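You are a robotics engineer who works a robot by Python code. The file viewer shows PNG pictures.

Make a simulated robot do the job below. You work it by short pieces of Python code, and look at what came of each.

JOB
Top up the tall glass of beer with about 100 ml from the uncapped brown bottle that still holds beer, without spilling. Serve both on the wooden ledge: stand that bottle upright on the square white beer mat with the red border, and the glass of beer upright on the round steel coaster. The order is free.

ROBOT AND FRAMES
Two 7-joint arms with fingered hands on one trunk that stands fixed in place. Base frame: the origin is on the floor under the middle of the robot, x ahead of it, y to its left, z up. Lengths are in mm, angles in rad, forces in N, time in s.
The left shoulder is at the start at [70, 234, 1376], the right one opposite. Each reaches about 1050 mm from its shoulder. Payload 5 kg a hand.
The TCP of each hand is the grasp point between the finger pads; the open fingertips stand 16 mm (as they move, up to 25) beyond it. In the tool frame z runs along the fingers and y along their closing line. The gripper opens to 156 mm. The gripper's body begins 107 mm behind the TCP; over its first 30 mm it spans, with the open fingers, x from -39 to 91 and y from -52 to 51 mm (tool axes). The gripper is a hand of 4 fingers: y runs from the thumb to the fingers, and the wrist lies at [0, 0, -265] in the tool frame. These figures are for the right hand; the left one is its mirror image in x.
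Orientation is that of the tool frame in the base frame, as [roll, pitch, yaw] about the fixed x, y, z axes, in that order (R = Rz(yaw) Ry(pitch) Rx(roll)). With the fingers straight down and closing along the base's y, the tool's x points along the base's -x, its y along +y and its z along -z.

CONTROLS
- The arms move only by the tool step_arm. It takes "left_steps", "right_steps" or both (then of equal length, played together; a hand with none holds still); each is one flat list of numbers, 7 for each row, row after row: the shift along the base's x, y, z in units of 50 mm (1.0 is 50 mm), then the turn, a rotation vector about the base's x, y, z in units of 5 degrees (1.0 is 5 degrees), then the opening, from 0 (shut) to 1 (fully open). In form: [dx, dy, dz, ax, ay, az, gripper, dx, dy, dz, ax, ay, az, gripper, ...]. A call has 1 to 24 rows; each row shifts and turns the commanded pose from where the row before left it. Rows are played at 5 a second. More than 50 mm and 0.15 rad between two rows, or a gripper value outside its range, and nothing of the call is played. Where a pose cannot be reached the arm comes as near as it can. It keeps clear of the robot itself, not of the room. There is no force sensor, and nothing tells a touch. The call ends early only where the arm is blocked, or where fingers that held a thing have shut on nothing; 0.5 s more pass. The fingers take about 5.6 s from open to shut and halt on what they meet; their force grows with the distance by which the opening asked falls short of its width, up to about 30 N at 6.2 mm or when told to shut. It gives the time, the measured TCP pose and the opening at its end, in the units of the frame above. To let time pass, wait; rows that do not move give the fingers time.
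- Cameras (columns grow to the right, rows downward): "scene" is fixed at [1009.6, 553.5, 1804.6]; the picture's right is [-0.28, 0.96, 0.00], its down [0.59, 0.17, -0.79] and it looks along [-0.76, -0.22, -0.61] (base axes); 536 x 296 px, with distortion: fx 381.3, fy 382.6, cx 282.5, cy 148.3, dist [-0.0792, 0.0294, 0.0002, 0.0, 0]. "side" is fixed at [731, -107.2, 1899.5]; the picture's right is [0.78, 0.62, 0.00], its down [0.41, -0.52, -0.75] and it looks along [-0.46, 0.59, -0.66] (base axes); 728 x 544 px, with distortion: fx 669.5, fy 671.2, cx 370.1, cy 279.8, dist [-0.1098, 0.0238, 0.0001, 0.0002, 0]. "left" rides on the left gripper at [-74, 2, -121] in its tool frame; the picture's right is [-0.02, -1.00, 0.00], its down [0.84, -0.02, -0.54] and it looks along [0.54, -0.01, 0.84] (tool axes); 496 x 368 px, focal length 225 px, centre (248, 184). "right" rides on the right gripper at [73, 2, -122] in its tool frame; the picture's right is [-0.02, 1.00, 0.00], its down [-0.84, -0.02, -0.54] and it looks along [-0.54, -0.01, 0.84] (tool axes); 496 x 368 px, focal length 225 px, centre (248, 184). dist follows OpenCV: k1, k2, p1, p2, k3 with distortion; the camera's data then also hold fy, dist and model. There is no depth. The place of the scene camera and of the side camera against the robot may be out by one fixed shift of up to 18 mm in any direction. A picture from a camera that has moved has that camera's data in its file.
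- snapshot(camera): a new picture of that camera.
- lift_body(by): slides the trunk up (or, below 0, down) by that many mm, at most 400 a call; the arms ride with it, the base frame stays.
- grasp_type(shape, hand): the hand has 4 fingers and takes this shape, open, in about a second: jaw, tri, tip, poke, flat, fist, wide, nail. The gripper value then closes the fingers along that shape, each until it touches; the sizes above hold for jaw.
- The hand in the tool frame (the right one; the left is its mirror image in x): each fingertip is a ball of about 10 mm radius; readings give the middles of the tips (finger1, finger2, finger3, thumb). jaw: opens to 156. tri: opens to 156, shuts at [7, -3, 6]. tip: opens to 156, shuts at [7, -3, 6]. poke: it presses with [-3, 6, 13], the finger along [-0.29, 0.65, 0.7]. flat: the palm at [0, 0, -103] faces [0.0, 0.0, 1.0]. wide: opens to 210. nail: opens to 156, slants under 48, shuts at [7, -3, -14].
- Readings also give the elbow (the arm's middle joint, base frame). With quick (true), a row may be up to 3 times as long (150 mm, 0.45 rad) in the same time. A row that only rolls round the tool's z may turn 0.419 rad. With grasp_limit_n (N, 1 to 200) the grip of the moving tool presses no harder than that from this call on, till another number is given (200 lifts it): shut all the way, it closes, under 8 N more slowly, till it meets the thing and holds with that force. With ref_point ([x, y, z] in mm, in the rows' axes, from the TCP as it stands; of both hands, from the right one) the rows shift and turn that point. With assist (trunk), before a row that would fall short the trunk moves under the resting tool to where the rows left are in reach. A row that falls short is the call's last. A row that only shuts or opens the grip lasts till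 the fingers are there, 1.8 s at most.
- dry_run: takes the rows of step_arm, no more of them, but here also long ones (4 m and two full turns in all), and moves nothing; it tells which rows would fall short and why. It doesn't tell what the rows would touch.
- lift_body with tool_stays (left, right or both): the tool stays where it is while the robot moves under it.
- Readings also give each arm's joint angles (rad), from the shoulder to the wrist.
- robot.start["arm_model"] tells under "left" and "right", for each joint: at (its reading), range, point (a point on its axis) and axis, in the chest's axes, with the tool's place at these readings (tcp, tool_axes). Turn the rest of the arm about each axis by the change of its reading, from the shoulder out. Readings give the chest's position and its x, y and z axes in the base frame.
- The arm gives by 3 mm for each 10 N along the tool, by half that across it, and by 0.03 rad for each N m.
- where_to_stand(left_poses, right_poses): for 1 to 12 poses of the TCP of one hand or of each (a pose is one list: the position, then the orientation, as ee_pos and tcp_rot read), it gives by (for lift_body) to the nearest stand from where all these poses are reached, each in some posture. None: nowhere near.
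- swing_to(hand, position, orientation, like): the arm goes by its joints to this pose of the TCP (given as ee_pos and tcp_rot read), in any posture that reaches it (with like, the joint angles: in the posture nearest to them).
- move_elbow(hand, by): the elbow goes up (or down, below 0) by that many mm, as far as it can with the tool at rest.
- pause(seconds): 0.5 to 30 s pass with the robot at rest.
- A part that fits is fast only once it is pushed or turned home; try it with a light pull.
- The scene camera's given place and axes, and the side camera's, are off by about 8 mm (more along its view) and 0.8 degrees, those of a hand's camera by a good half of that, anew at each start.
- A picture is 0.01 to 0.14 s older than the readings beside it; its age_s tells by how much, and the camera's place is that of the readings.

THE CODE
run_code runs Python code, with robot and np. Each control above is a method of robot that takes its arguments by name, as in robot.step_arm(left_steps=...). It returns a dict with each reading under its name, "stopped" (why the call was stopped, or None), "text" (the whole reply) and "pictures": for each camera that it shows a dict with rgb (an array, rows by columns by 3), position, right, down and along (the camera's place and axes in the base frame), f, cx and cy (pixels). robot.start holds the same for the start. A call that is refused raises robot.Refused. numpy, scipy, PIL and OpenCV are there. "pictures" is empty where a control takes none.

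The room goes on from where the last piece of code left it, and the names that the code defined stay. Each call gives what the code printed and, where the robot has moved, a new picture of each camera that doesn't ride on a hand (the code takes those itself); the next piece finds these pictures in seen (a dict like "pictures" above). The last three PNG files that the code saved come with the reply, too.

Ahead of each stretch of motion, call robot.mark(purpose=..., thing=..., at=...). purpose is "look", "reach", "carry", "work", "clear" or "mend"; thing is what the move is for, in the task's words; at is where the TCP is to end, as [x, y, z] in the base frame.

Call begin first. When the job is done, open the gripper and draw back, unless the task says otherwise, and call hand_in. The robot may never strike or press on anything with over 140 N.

Request:
begin()

```text
The code runs in /workdir/runs/start0.
t: 0.0
left_ee_pos: [412.5, 528.5, 1418.0]
left_tcp_rot: [-3.14, 0.0, -3.139]
left_gripper_width: 155.8
left_shape: jaw
left_fingertips: [[-21.6, 88.1, 6.0], [21.8, 88.3, 6.7], [22.0, -88.0, 6.0], [-22.2, -89.0, 5.7]]
left_joint angles: [0.541, 2.014, -0.168, 1.618, -1.145, 1.939, -1.6]
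left_elbow: [22.7, 551.7, 1516.1]
right_ee_pos: [453.6, 7.3, 1480.4]
right_tcp_rot: [-3.141, 0.0, -3.141]
right_gripper_width: 155.8
right_shape: jaw
right_fingertips: [[21.7, 86.6, 5.8], [-21.9, 86.5, 5.4], [-22.1, -87.2, 6.4], [21.8, -87.1, 5.7]]
right_joint angles: [2.082, 0.468, -1.192, 1.778, 2.206, -2.011, -0.023]
right_elbow: [349.3, -363.7, 1547.8]
trunk travel left (down, up): [-761.0, 179.0]
chest position: [0.7, 0.6, 1376.4]
chest axes: [[1.0, 0.0, -0.0001], [0.0, 1.0, -0.0002], [0.0001, 0.0002, 1.0]]
at 0 s; pictures: scene, side
```

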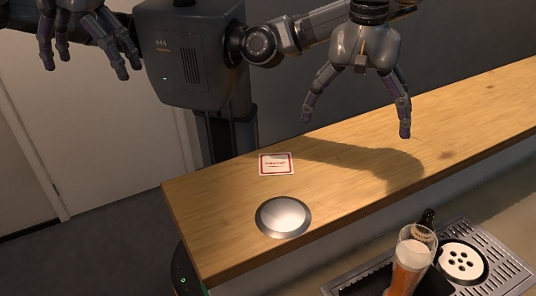

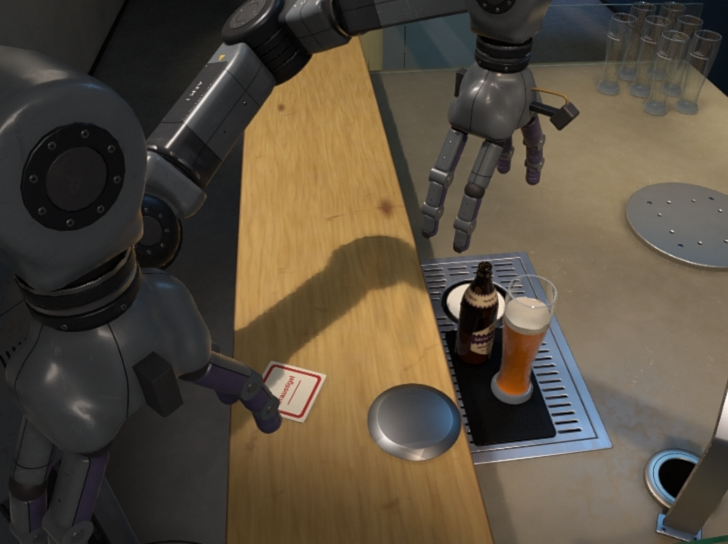

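```python
from PIL import Image
import cv2, json
print(robot.start.keys())
for k,v in robot.start.items():
    if k not in ('pictures',): print(k, v)
P={}
for c in ['scene','side','left','right']:
    r=robot.snapshot(camera=c)
    P[c]=r['pictures'][c]
    print(c,{k:v for k,v in P[c].items() if k!='rgb'})
def save(p,name,s=2,box=None):
    im=Image.fromarray(np.asarray(p['rgb']).astype(np.uint8))
    if box: im=im.crop(box)
    im=im.resize((int(im.width*s),int(im.height*s)),Image.BICUBIC)
    im.save(name)
save(P['scene'],'scene.png',2.5);save(P['left'],'left.png',2);save(P['right'],'right.png',2)
```

```text
dict_keys(['stopped', 'text', 't', 'left_ee_pos', 'left_tcp_rot', 'left_gripper_width', 'left_shape', 'left_fingertips', 'left_joint angles', 'left_elbow', 'right_ee_pos', 'right_tcp_rot', 'right_gripper_width', 'right_shape', 'right_fingertips', 'right_joint angles', 'right_elbow', 'trunk travel left (down, up)', 'chest position', 'chest axes', 'pictures', 'arm_model'])
stopped None
text t: 0.0
left_ee_pos: [412.5, 528.5, 1418.0]
left_tcp_rot: [-3.14, 0.0, -3.139]
left_gripper_width: 155.8
left_shape: jaw
left_fingertips: [[-21.6, 88.1, 6.0], [21.8, 88.3, 6.7], [22.0, -88.0, 6.0], [-22.2, -89.0, 5.7]]
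left_joint angles: [0.541, 2.014, -0.168, 1.618, -1.145, 1.939, -1.6]
left_elbow: [22.7, 551.7, 1516.1]
right_ee_pos: [453.6, 7.3, 1480.4]
right_tcp_rot: [-3.141, 0.0, -3.141]
right_gripper_width: 155.8
right_shape: jaw
right_fingertips: [[21.7, 86.6, 5.8], [-21.9, 86.5, 5.4], [-22.1, -87.2, 6.4], [21.8, -87.1, 5.7]]
right_joint angles: [2.082, 0.468, -1.192, 1.778, 2.206, -2.011, -0.023]
right_elbow: [349.3, -363.7, 1547.8]
trunk travel left (down, up): [-761.0, 179.0]
chest position: [0.7, 0.6, 1376.4]
chest axes: [[1.0, 0.0, -0.0001], [0.0, 1.0, -0.0002], [0.0001, 0.0002, 1.0]]
t 0.0
left_ee_pos [412.5, 528.5, 1418.0]
left_tcp_rot [-3.14, 0.0, -3.139]
left_gripper_width 155.8
left_shape jaw
left_fingertips [[-21.6, 88.1, 6.0], [21.8, 88.3, 6.7], [22.0, -88.0, 6.0], [-22.2, -89.0, 5.7]]
left_joint angles [0.541, 2.014, -0.168, 1.618, -1.145, 1.939, -1.6]
left_elbow [22.7, 551.7, 1516.1]
right_ee_pos [453.6, 7.3, 1480.4]
right_tcp_rot [-3.141, 0.0, -3.141]
right_gripper_width 155.8
right_shape jaw
right_fingertips [[21.7, 86.6, 5.8], [-21.9, 86.5, 5.4], [-22.1, -87.2, 6.4], [21.8, -87.1, 5.7]]
right_joint angles [2.082, 0.468, -1.192, 1.778, 2.206, -2.011, -0.023]
right_elbow [349.3, -363.7, 1547.8]
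trunk travel left (down, up) [-761.0, 179.0]
chest position [0.7, 0.6, 1376.4]
chest axes [[1.0, 0.0, -0.0001], [0.0, 1.0, -0.0002], [0.0001, 0.0002, 1.0]]
arm_model {'left': {'at': [0.54035, 2.01359, -0.16738, 1.6174, -1.14511, 1.93924, -1.60064], 'range': [[-1.15192, 2.96706], [-0.40143, 2.56563], [-2.56563, 2.56563], [0.03491, 2.51327], [-2.86234, 2.86234], [-2.00713, 2.00713], [-3.00197, 3.00197]], 'point': [[69.8, 156.7, 0.1], [69.8, 233.3, 0.1], [46.6, 328.6, 38.9], [22.7, 553.2, 141.7], [142.9, 586.8, 203.1], [412.9, 527.4, 306.8], [413.0, 527.4, 251.8]], 'axis': [[0.0, -1.0, -0.0002], [0.8575, -0.0001, 0.5145], [0.2204, -0.9035, -0.3676], [0.3156, 0.4226, -0.8496], [-0.9322, -0.0291, -0.3607], [-0.031, 0.9995, -0.0004], [-0.0007, 0.0004, 1.0]], 'slides': [False, False, False, False, False, False, False], 'tcp': [413.1, 527.3, 42.2], 'tool_axes': [[-1.0, -0.0011, -0.0007], [-0.0011, 1.0, -0.0004], [0.0007, -0.0004, -1.0]]}, 'right': {'at': [2.08288, 0.46757, -1.19276, 1.77867, 2.20557, -2.00992, -0.02217], 'range': [[-1.15192, 2.96706], [-0.40143, 2.56563], [-2.56563, 2.56563], [0.03491, 2.51327], [-2.86234, 2.86234], [-2.00713, 2.00713], [-3.00197, 3.00197]], 'point': [[69.8, -157.2, 0.1], [69.8, -233.8, 0.0], [151.9, -281.4, 46.2], [349.3, -365.0, 171.0], [378.2, -251.5, 246.2], [451.7, 7.0, 368.5], [451.7, 7.0, 313.5]], 'axis': [[0.0, -1.0, -0.0002], [0.49, 0.0002, -0.8717], [0.7781, -0.4508, 0.4374], [-0.6005, -0.3297, 0.7285], [0.0197, 0.9047, 0.4256], [0.9998, -0.0218, 0.0001], [0.0001, 0.0004, -1.0]], 'slides': [False, False, False, False, False, False, False], 'tcp': [451.7, 7.1, 103.9], 'tool_axes': [[-1.0, -0.0003, -0.0001], [-0.0003, 1.0, 0.0004], [0.0001, 0.0004, -1.0]]}}
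scene {'position': array([1009.6,  553.5, 1804.6]), 'right': array([-0.2822,  0.9594,  0.    ]), 'down': array([ 0.5891,  0.1733, -0.7893]), 'along': array([-0.7572, -0.2227, -0.614 ]), 'f': 381.3, 'cx': 282.5, 'cy': 148.3, 'fy': 382.6, 'dist': array([-0.0792,  0.0294,  0.0002,  0.    ,  0.    ]), 'model': 'radial', 'age_s': 0.094}
side {'position': array([ 731. , -107.2, 1899.5]), 'right': array([0.7848, 0.6198, 0.    ]), 'down': array([ 0.4101, -0.5194, -0.7497]), 'along': array([-0.4646,  0.5884, -0.6618]), 'f': 669.5, 'cx': 370.1, 'cy': 279.8, 'fy': 671.2, 'dist': array([-1.098e-01,  2.380e-02,  1.000e-04,  2.000e-04,  0.000e+00]), 'model': 'radial', 'age_s': 0.068}
left {'position': array([ 488. ,  529.1, 1539.3]), 'right': array([ 2.390e-02, -9.997e-01,  6.000e-04]), 'down': array([-0.8389, -0.0197,  0.5439]), 'along': array([-0.5437, -0.0135, -0.8392]), 'f': 225.2, 'cx': 248.0, 'cy': 184.0, 'age_s': 0.053}
right {'position': array([ 379.5,   10.4, 1601. ]), 'right': array([ 2.370e-02,  9.997e-01, -6.000e-04]), 'down': array([ 0.838 , -0.0196,  0.5454]), 'along': array([ 0.5452, -0.0135, -0.8382]), 'f': 225.2, 'cx': 248.0, 'cy': 184.0, 'age_s': 0.036}
at 0 s; pictures: scene.png, left.png, right.png
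```

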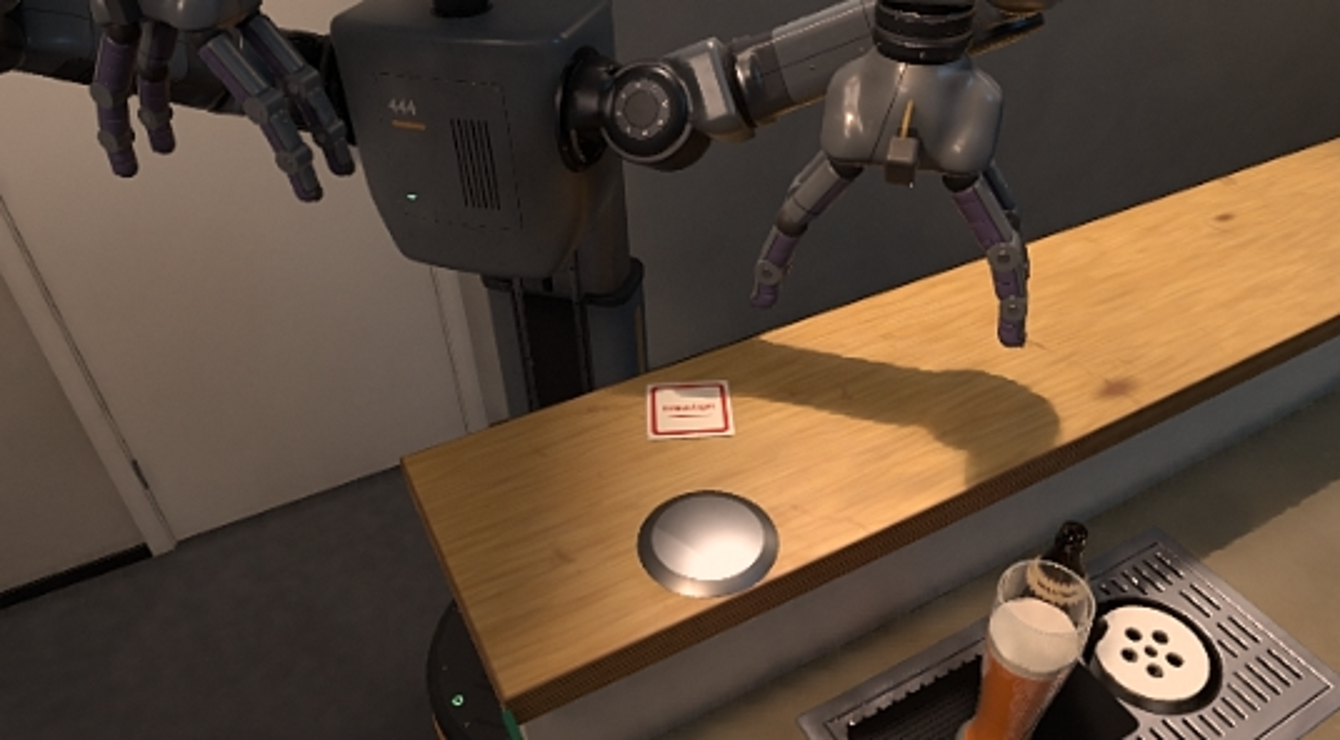

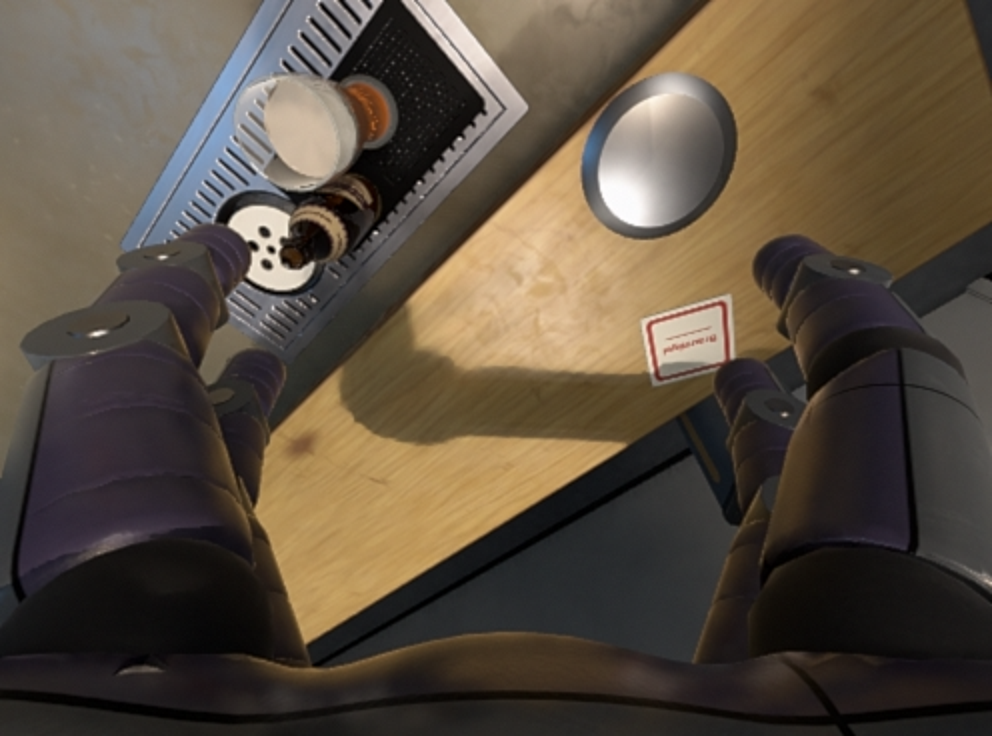

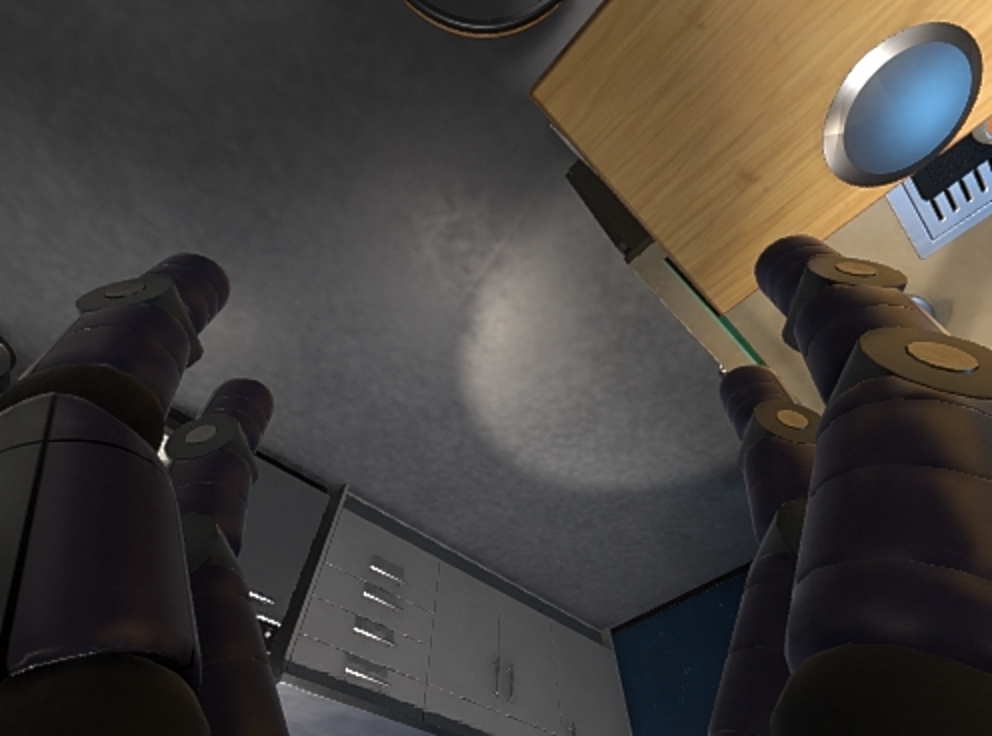

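```python
save(P['side'],'a.png',5,(410,240,620,460))
save(P['scene'],'b.png',7,(370,190,510,296))
save(P['left'],'c.png',7,(100,20,230,160))
```

```text
at 0 s; pictures: a.png, b.png, c.png
```

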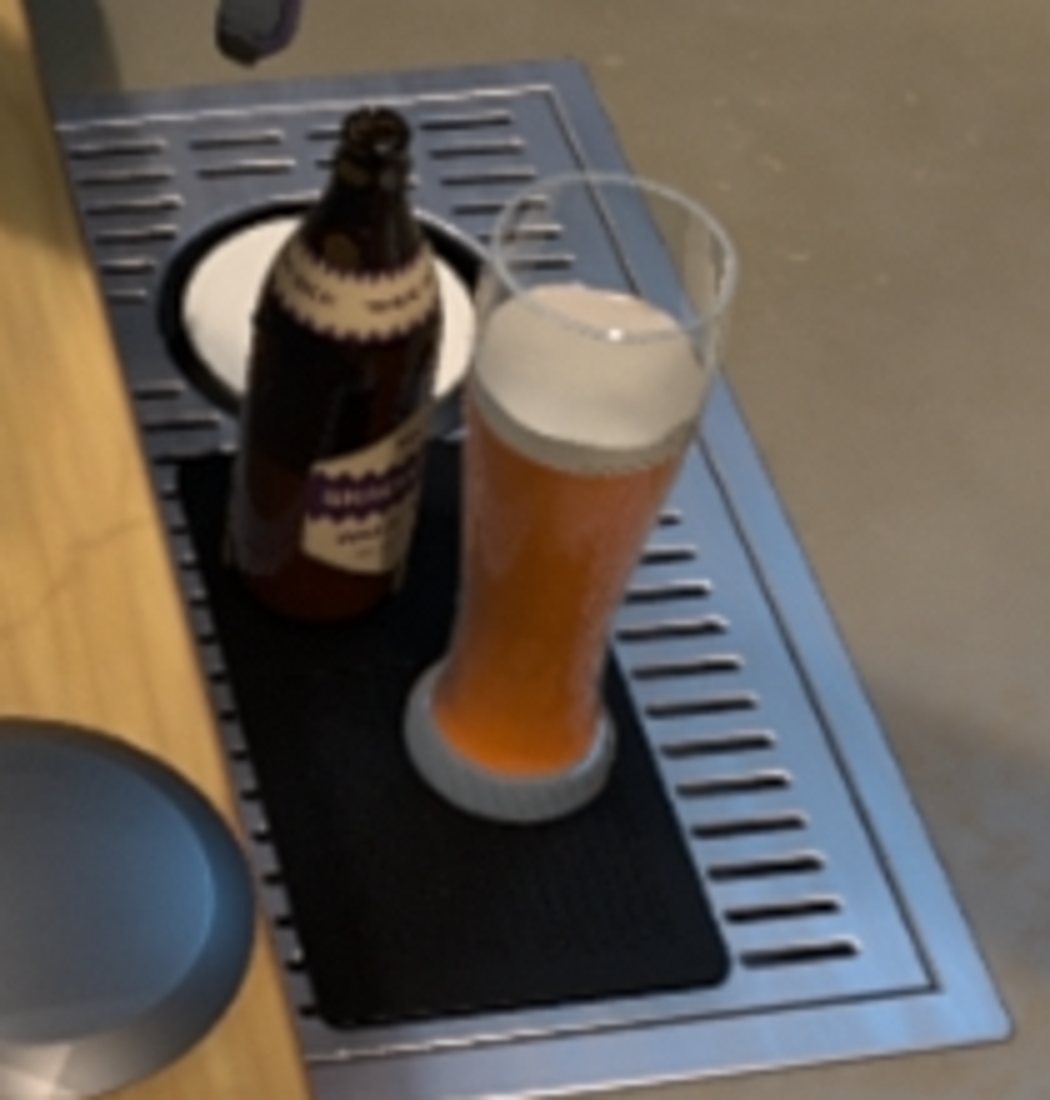

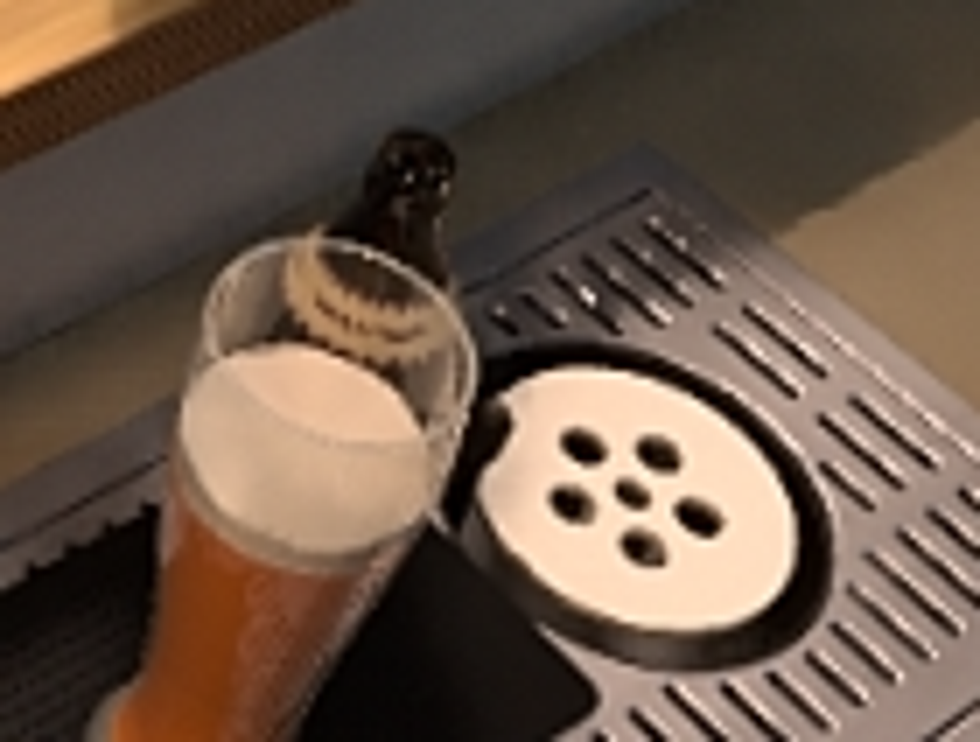

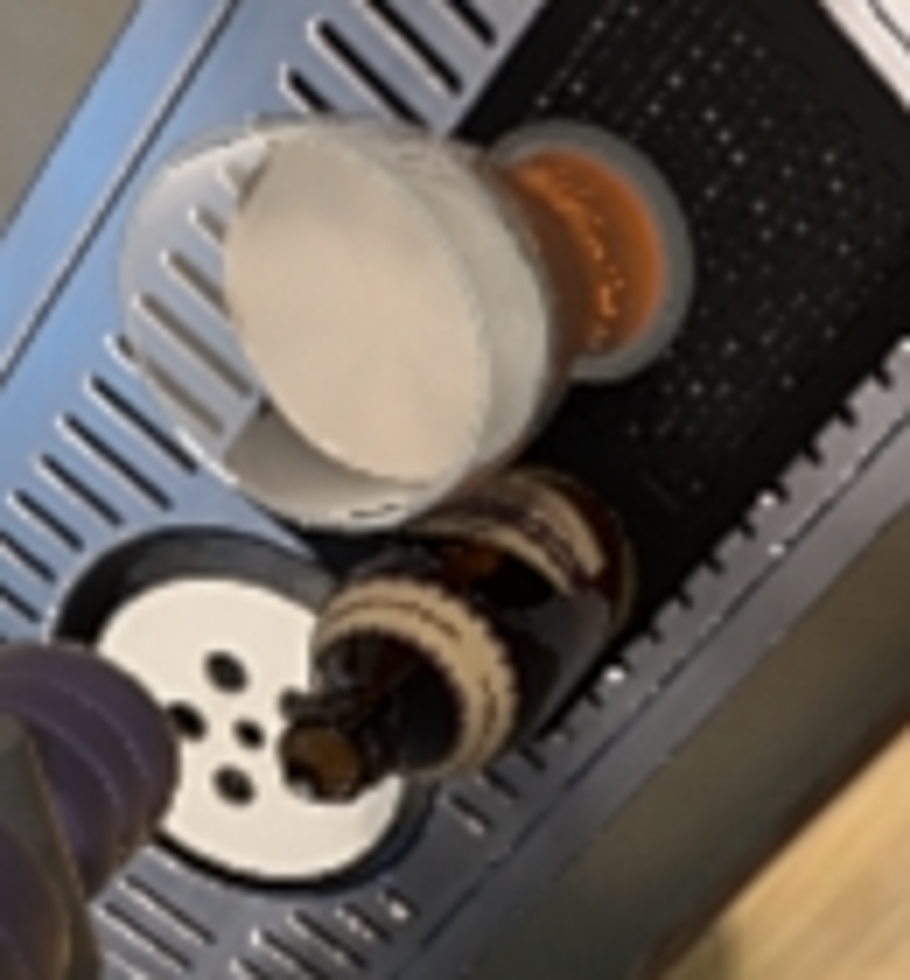

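```python
save(P['side'],'a.png',5,(240,340,480,480))
save(P['scene'],'b.png',6,(150,130,330,296))
save(P['left'],'c.png',6,(240,20,400,210))
```

```text
at 0 s; pictures: a.png, b.png, c.png
```

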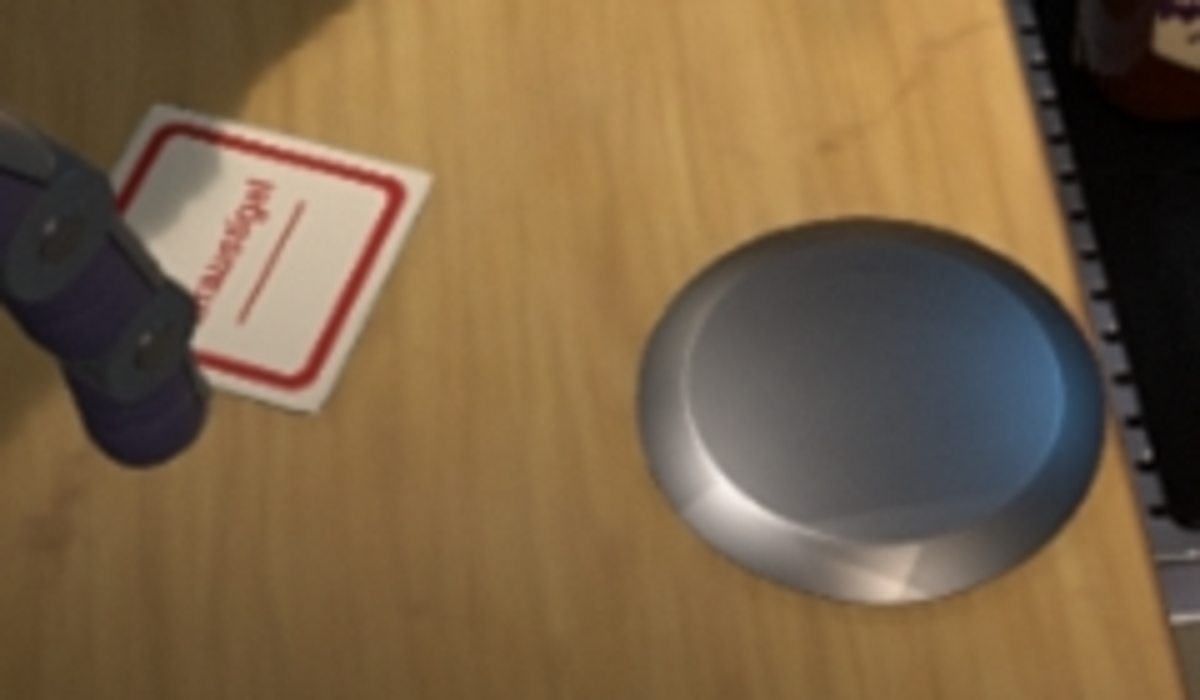

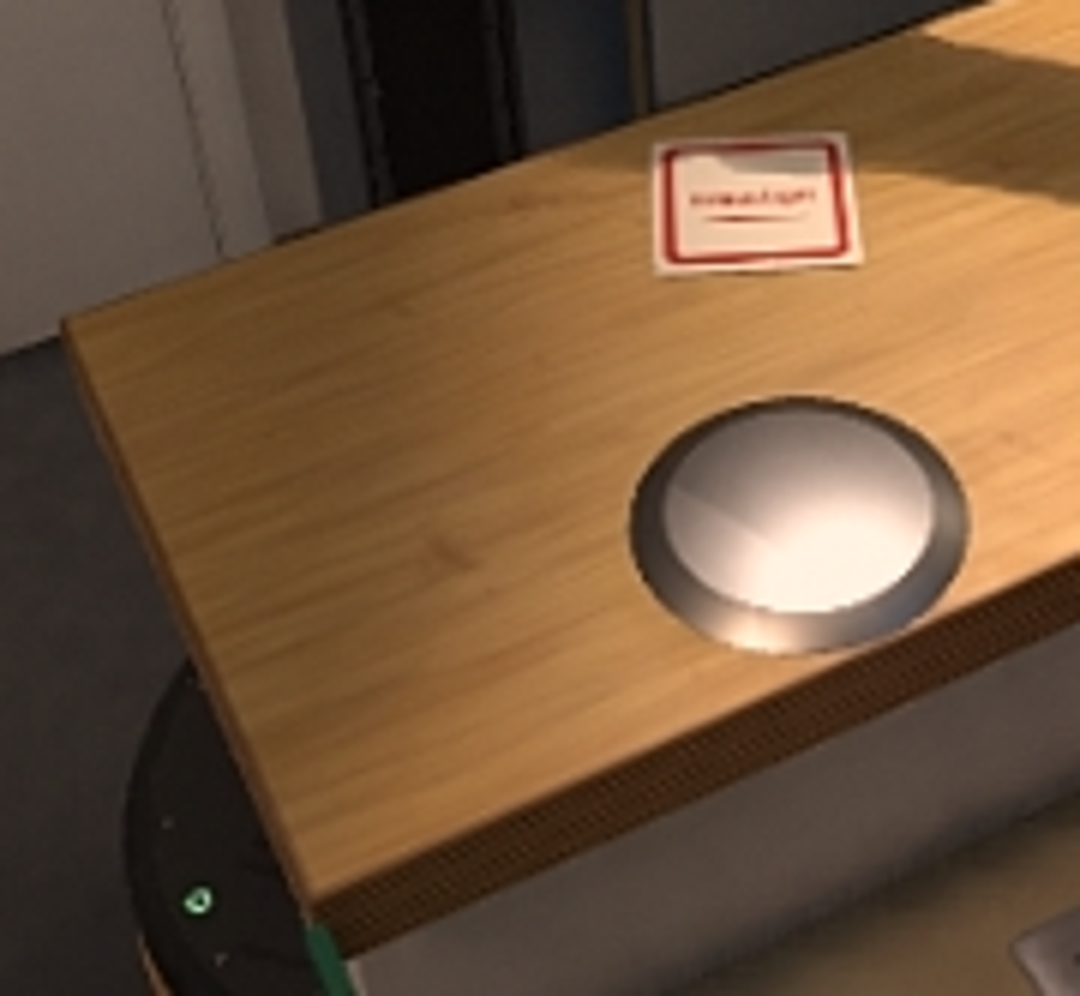

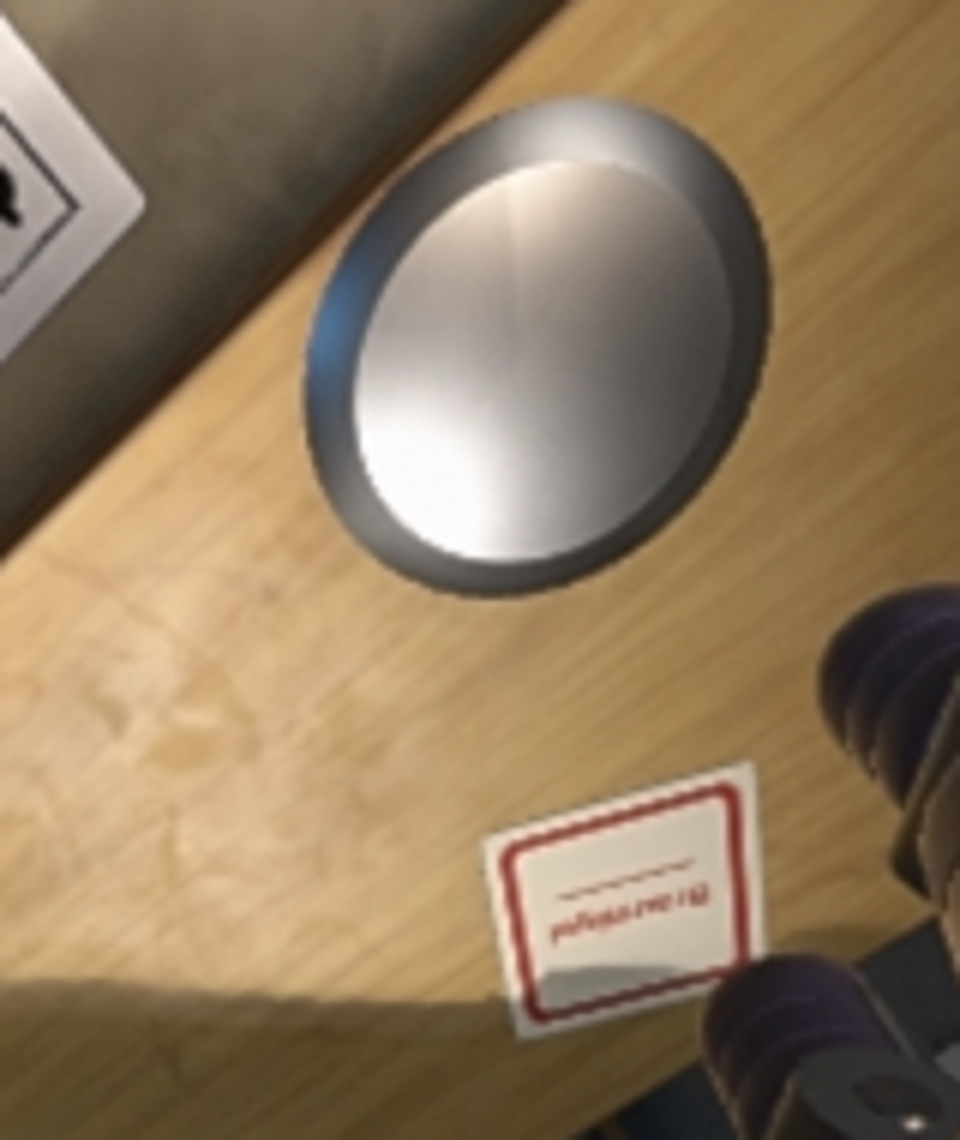

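```python
save(P['right'],'a.png',5,(256,0,496,200))
save(P['side'],'b.png',2)
```

```text
at 0 s; pictures: a.png, b.png
```

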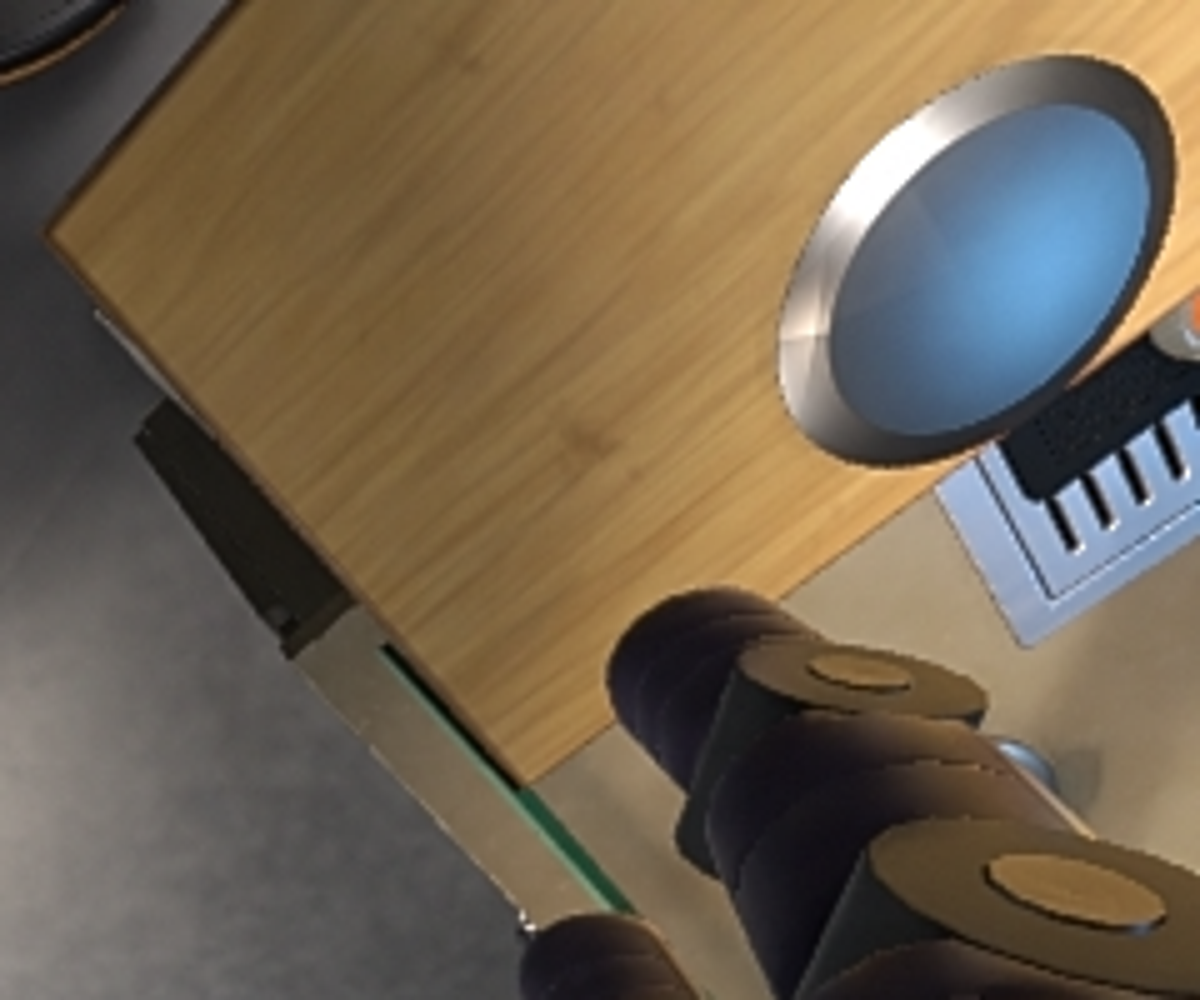

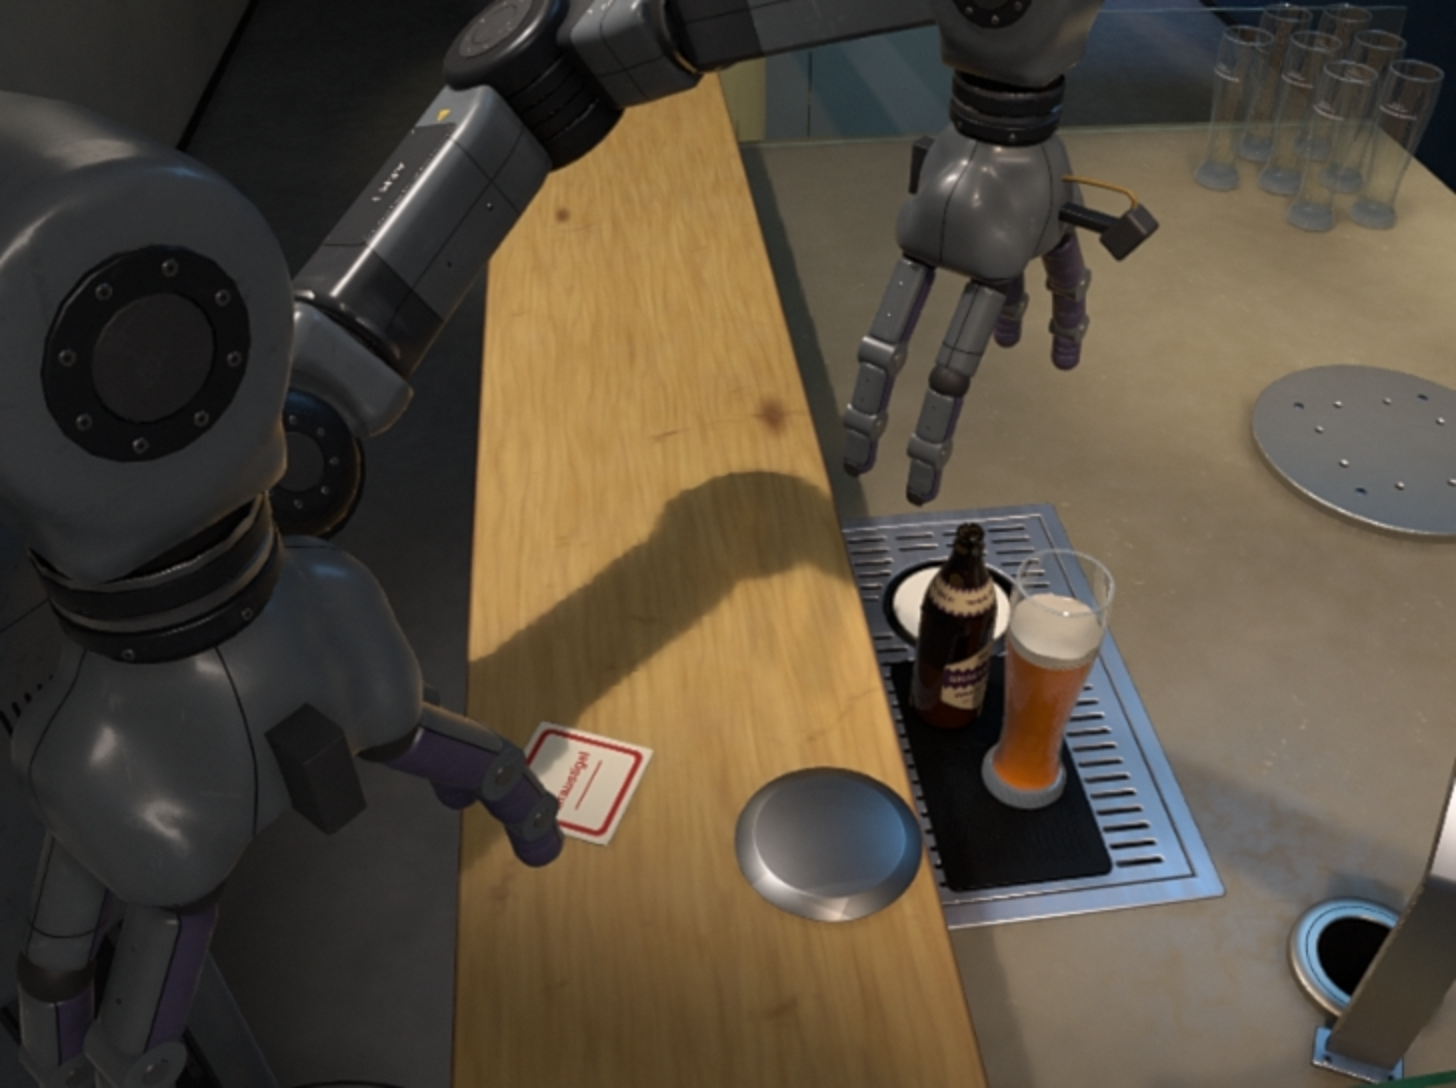

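```python
from scipy.spatial.transform import Rotation as Rot
from scipy.optimize import least_squares
def camR(p): return np.array([p['right'],p['down'],p['along']])
def proj(p,X):
    X=np.atleast_2d(np.asarray(X,float))
    c=(X-p['position'])@camR(p).T
    x=c[:,0]/c[:,2];y=c[:,1]/c[:,2]
    if 'dist' in p:
        k1,k2,p1,p2,k3=p['dist'];r2=x*x+y*y
        g=1+k1*r2+k2*r2*r2+k3*r2**3
        x,y=x*g+2*p1*x*y+p2*(r2+2*x*x), y*g+p1*(r2+2*y*y)+2*p2*x*y
    return np.stack([p['f']*x+p['cx'],p.get('fy',p['f'])*y+p['cy']],1)
def ray(p,uv):
    K=np.array([[p['f'],0,p['cx']],[0,p.get('fy',p['f']),p['cy']],[0,0,1.]])
    d=np.array(p.get('dist',np.zeros(5)),float)
    n=cv2.undistortPoints(np.array([[uv]],float),K,d)[0,0]
    v=camR(p).T@np.array([n[0],n[1],1]);return v/np.linalg.norm(v)
def onz(p,uv,z):
    d=ray(p,uv);return p['position']+d*(z-p['position'][2])/d[2]
def tri(obs):
    A=np.zeros((3,3));b=np.zeros(3)
    for p,uv in obs:
        d=ray(p,uv);M=np.eye(3)-np.outer(d,d);A+=M;b+=M@p['position']
    return np.linalg.solve(A,b)
def U(x0,y0,s): return lambda x,y:(x0+x/s,y0+y/s)
s1=U(240,340,5);s2=U(410,240,5);sf=U(0,0,2);c1=U(150,130,6);c2=U(370,190,7);cf=U(0,0,2.5);l1=U(240,20,6);l2=U(100,20,7);lf=U(0,0,2);r1=U(256,0,5)
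OBS={
'A':{'side':s1(158,103),'left':l1(520,1038),'scene':c1(845,132)},
'B':{'side':s1(433,174),'left':l1(484,838),'scene':c1(864,264)},
'C':{'side':s1(316,412),'left':l1(752,762),'scene':c1(657,275)},
'L1':{'scene':c1(63,322),'right':r1(46,236)},
'L2':{'scene':c1(312,900),'right':r1(528,785)},
'T1':{'side':s2(1015,1035),'right':r1(1028,648)},
'T1i':{'side':s2(936,990),'right':r1(1052,602)},
'T2':{'side':s2(580,58),'left':lf(121,245)},
'T4':{'left':l1(146,203),'scene':c1(1008,948)},
'mouth':{'side':s2(377,132),'scene':c2(418,160),'left':l2(322,760)},
'rins':{'scene':c2(632,493),'left':l2(250,733)},
'knot':{'side':sf(771,413),'scene':cf(1116,387),'left':lf(301,441)},
'knot2':{'side':sf(562,214),'scene':cf(1224,217)},
'knot3':{'side':sf(782,1016),'scene':c1(450,552),'right':r1(588,440)},
'rim':{'side':s2(613,256),'scene':c2(340,340),'left':l2(305,328)},
'coast':{'side':s1(876,386),'scene':c1(799,507),'left':l1(544,365),'right':r1(995,274)},
}
for k,o in OBS.items():
    X=tri([(P[c],uv) for c,uv in o.items()])
    print(k,X.round(1),{c:(proj(P[c],X)[0]-uv).round(1).tolist() for c,uv in o.items()})
S=robot.start
def Rof(rpy): return Rot.from_euler('xyz',rpy).as_matrix()
def tips(S,h): return np.array(S[h+'_ee_pos'])+np.array(S[h+'_fingertips'])@Rof(S[h+'_tcp_rot']).T
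from PIL import ImageDraw
def over(p,name,pts=(),lines=(),s=2,box=None,cam=None):
    cam=cam or p
    im=Image.fromarray(np.asarray(p['rgb']).astype(np.uint8))
    x0,y0=(box[0],box[1]) if box else (0,0)
    if box: im=im.crop(box)
    im=im.resize((int(im.width*s),int(im.height*s)),Image.BICUBIC)
    d=ImageDraw.Draw(im)
    if len(pts):
        for u,v in (proj(cam,pts)-[x0,y0])*s: d.ellipse([u-3,v-3,u+3,v+3],outline=(0,255,0))
    for L in lines:
        q=(proj(cam,L)-[x0,y0])*s
        d.line([tuple(a) for a in q],fill=(0,255,255),width=1)
    im.save(name)
T=np.vstack([tips(S,'left'),tips(S,'right')])
over(P['side'],'a.png',T,s=3.5,box=(220,130,580,460));over(P['scene'],'b.png',T,s=3.5,box=(0,20,440,160))
over(P['left'],'c.png',tips(S,'left'),s=2)
```

```text
A [ 190.  339. 1126.] {'side': [2.3, 1.5], 'left': [1.8, 3.7], 'scene': [0.6, 1.8]}
B [ 275.2  370.7 1125.9] {'side': [2.6, 1.5], 'left': [1.5, 3.4], 'scene': [0.5, 1.2]}
C [ 304.8  284.9 1123. ] {'side': [2.3, 1.6], 'left': [1.9, 3.2], 'scene': [0.9, 1.3]}
L1 [ 396.9   39.4 1117.3] {'scene': [0.9, -0.3], 'right': [-1.1, 1.1]}
L2 [ 626.6  271.8 1116.6] {'scene': [1.7, -0.7], 'right': [-1.5, 0.9]}
T1 [649.  706.6 884.7] {'side': [-0.2, 1.1], 'right': [0.9, -0.1]}
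T1i [617.7 704.9 887.3] {'side': [-0.2, 1.3], 'right': [1.0, -0.1]}
T2 [298.  993.8 981.7] {'side': [0.6, 0.1], 'left': [0.4, 0.5]}
T4 [457.5 488.  922. ] {'left': [0.5, 0.0], 'scene': [0.5, 0.1]}
mouth [ 344.6  708.9 1152.1] {'side': [1.8, 0.6], 'scene': [-1.5, 0.7], 'left': [-1.1, 2.7]}
rins [276.2 842.3 926.7] {'scene': [-2.5, 0.9], 'left': [-2.5, 1.0]}
knot [  92.6  761.3 1133. ] {'side': [3.5, 2.8], 'scene': [-1.5, 2.7], 'left': [-1.0, 6.8]}
knot2 [-375.9  939.9 1138.6] {'side': [-0.1, -1.1], 'scene': [-0.3, 0.6]}
knot3 [ 473.7  257.  1119.4] {'side': [-2.4, -1.9], 'scene': [0.8, 0.4], 'right': [-1.5, 2.0]}
rim [ 446.5  681.2 1173.2] {'side': [1.4, -0.0], 'scene': [-1.4, 0.4], 'left': [-0.9, 2.2]}
coast [ 422.4  385.9 1129.1] {'side': [-0.3, 0.6], 'scene': [1.4, 1.1], 'left': [0.7, 5.7], 'right': [-2.1, 4.7]}
at 0 s; pictures: a.png, b.png, c.png
```

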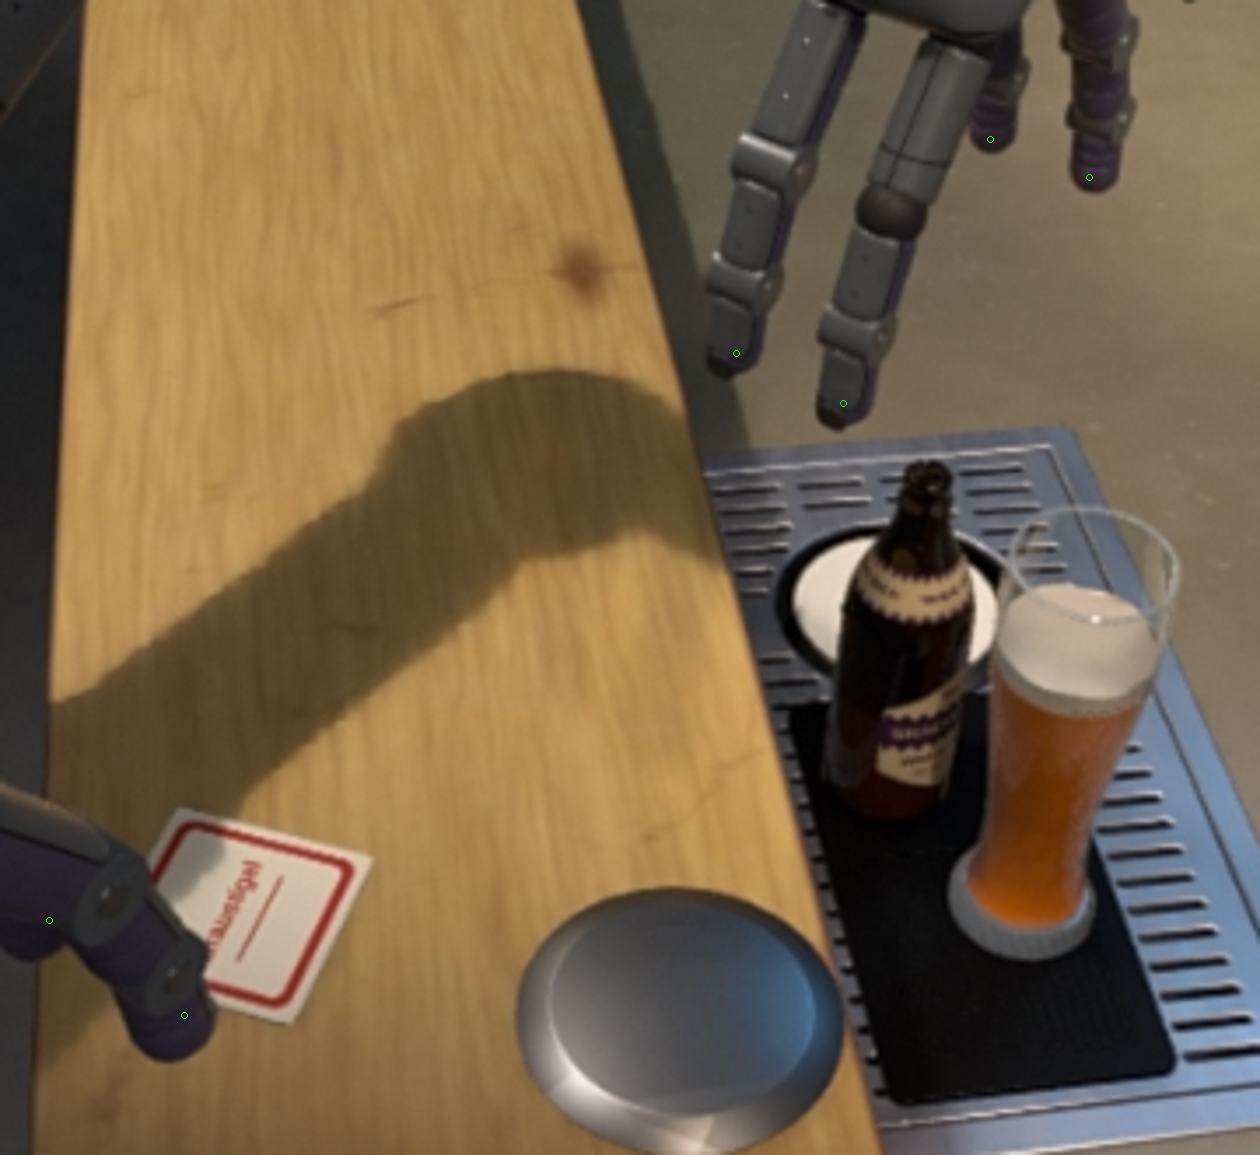

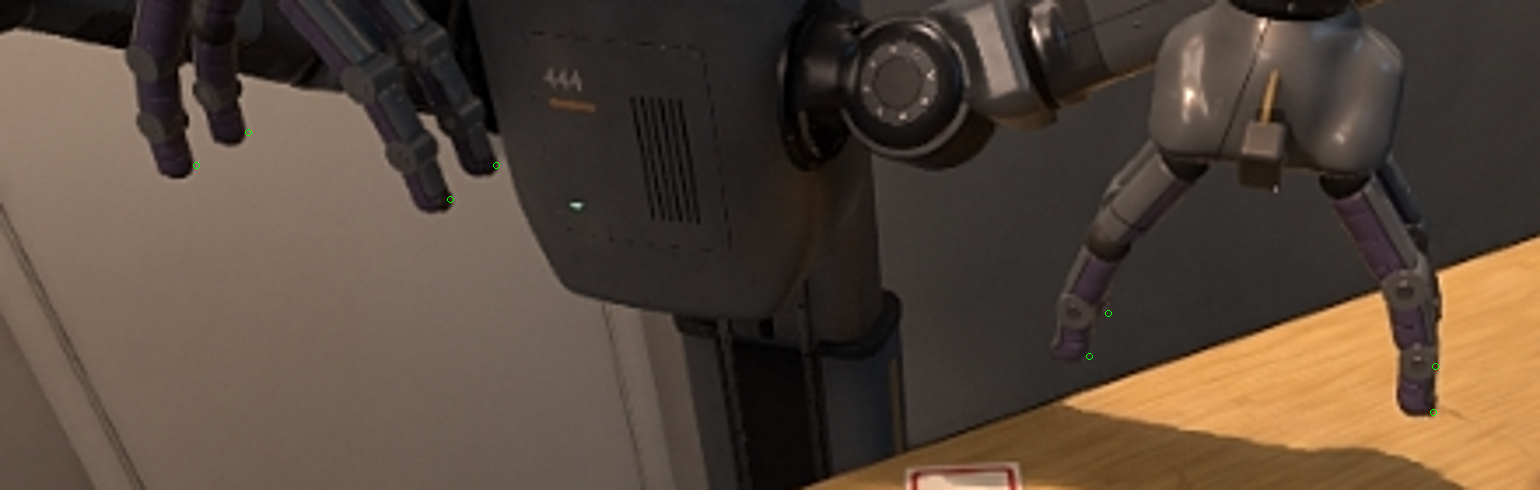

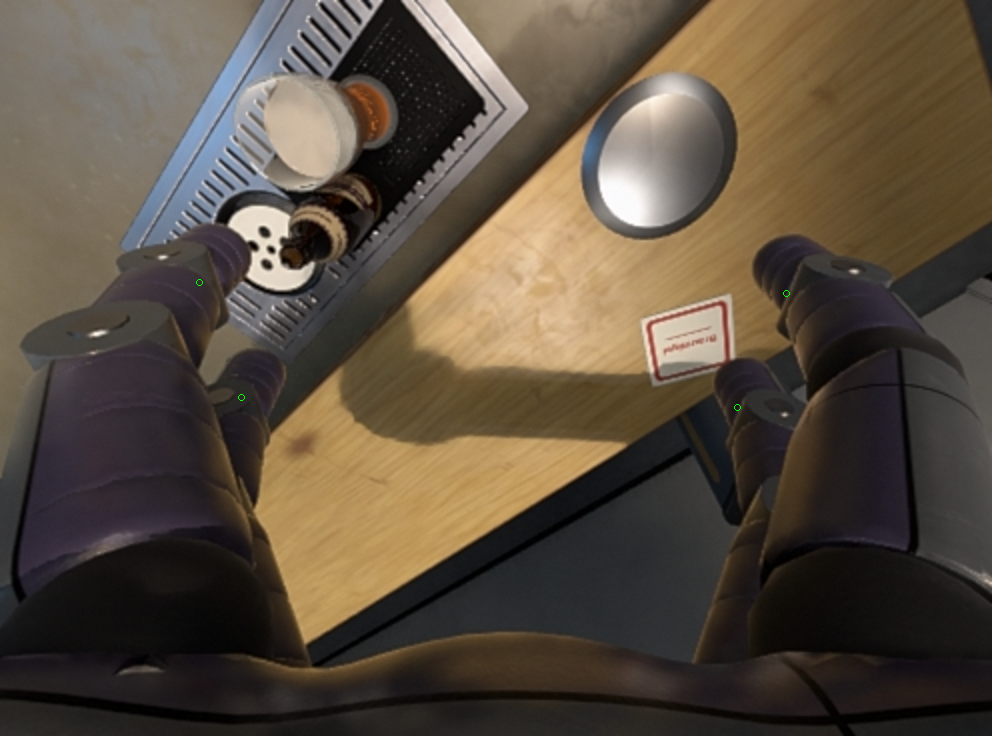

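```python
over(P['right'],'c.png',tips(S,'right'),s=2)
OBS.pop('T2',None)
sa=U(220,130,3.5);sb=U(0,20,3.5)
TL=tips(S,'left');TR=tips(S,'right')
print(TL,TR)
print(proj(P['side'],T).round(1)); print(proj(P['scene'],T).round(1)); print(proj(P['left'],TL)*2, proj(P['right'],TR)*2)
```

```text
[[ 433.87153994  616.64603754 1411.85969489]
 [ 390.47117017  616.73240072 1411.15937724]
 [ 390.72825169  440.43381317 1412.14016107]
 [ 434.93069454  439.54889075 1412.44175334]] [[ 431.84868206   93.88367161 1474.54867722]
 [ 475.44873353   93.8097484  1474.94873642]
 [ 475.75167775  -79.89066471 1474.05168051]
 [ 431.85162595  -79.81626738 1474.75162113]]
[[531.4 180.6]
 [503.  170. ]
 [430.4 230.9]
 [461.1 245.3]
 [234.2 392.9]
 [272.6 420.1]
 [ 87.7 588.8]
 [ 50.  547.4]]
[[409.7 137.9]
 [410.2 124.8]
 [316.8 109.6]
 [311.2 121.7]
 [141.7  67.3]
 [128.8  77. ]
 [ 56.2  67.2]
 [ 71.1  57.8]]
[[199.86616116 282.61091113]
 [241.62347255 397.37563648]
 [737.55933772 407.73517917]
 [786.91371684 293.06361637]] [[782.21671561 277.7388956 ]
 [742.20253628 396.77965207]
 [248.70377004 405.10864942]
 [200.7657867  290.87349548]]
at 0 s; pictures: c.png
```

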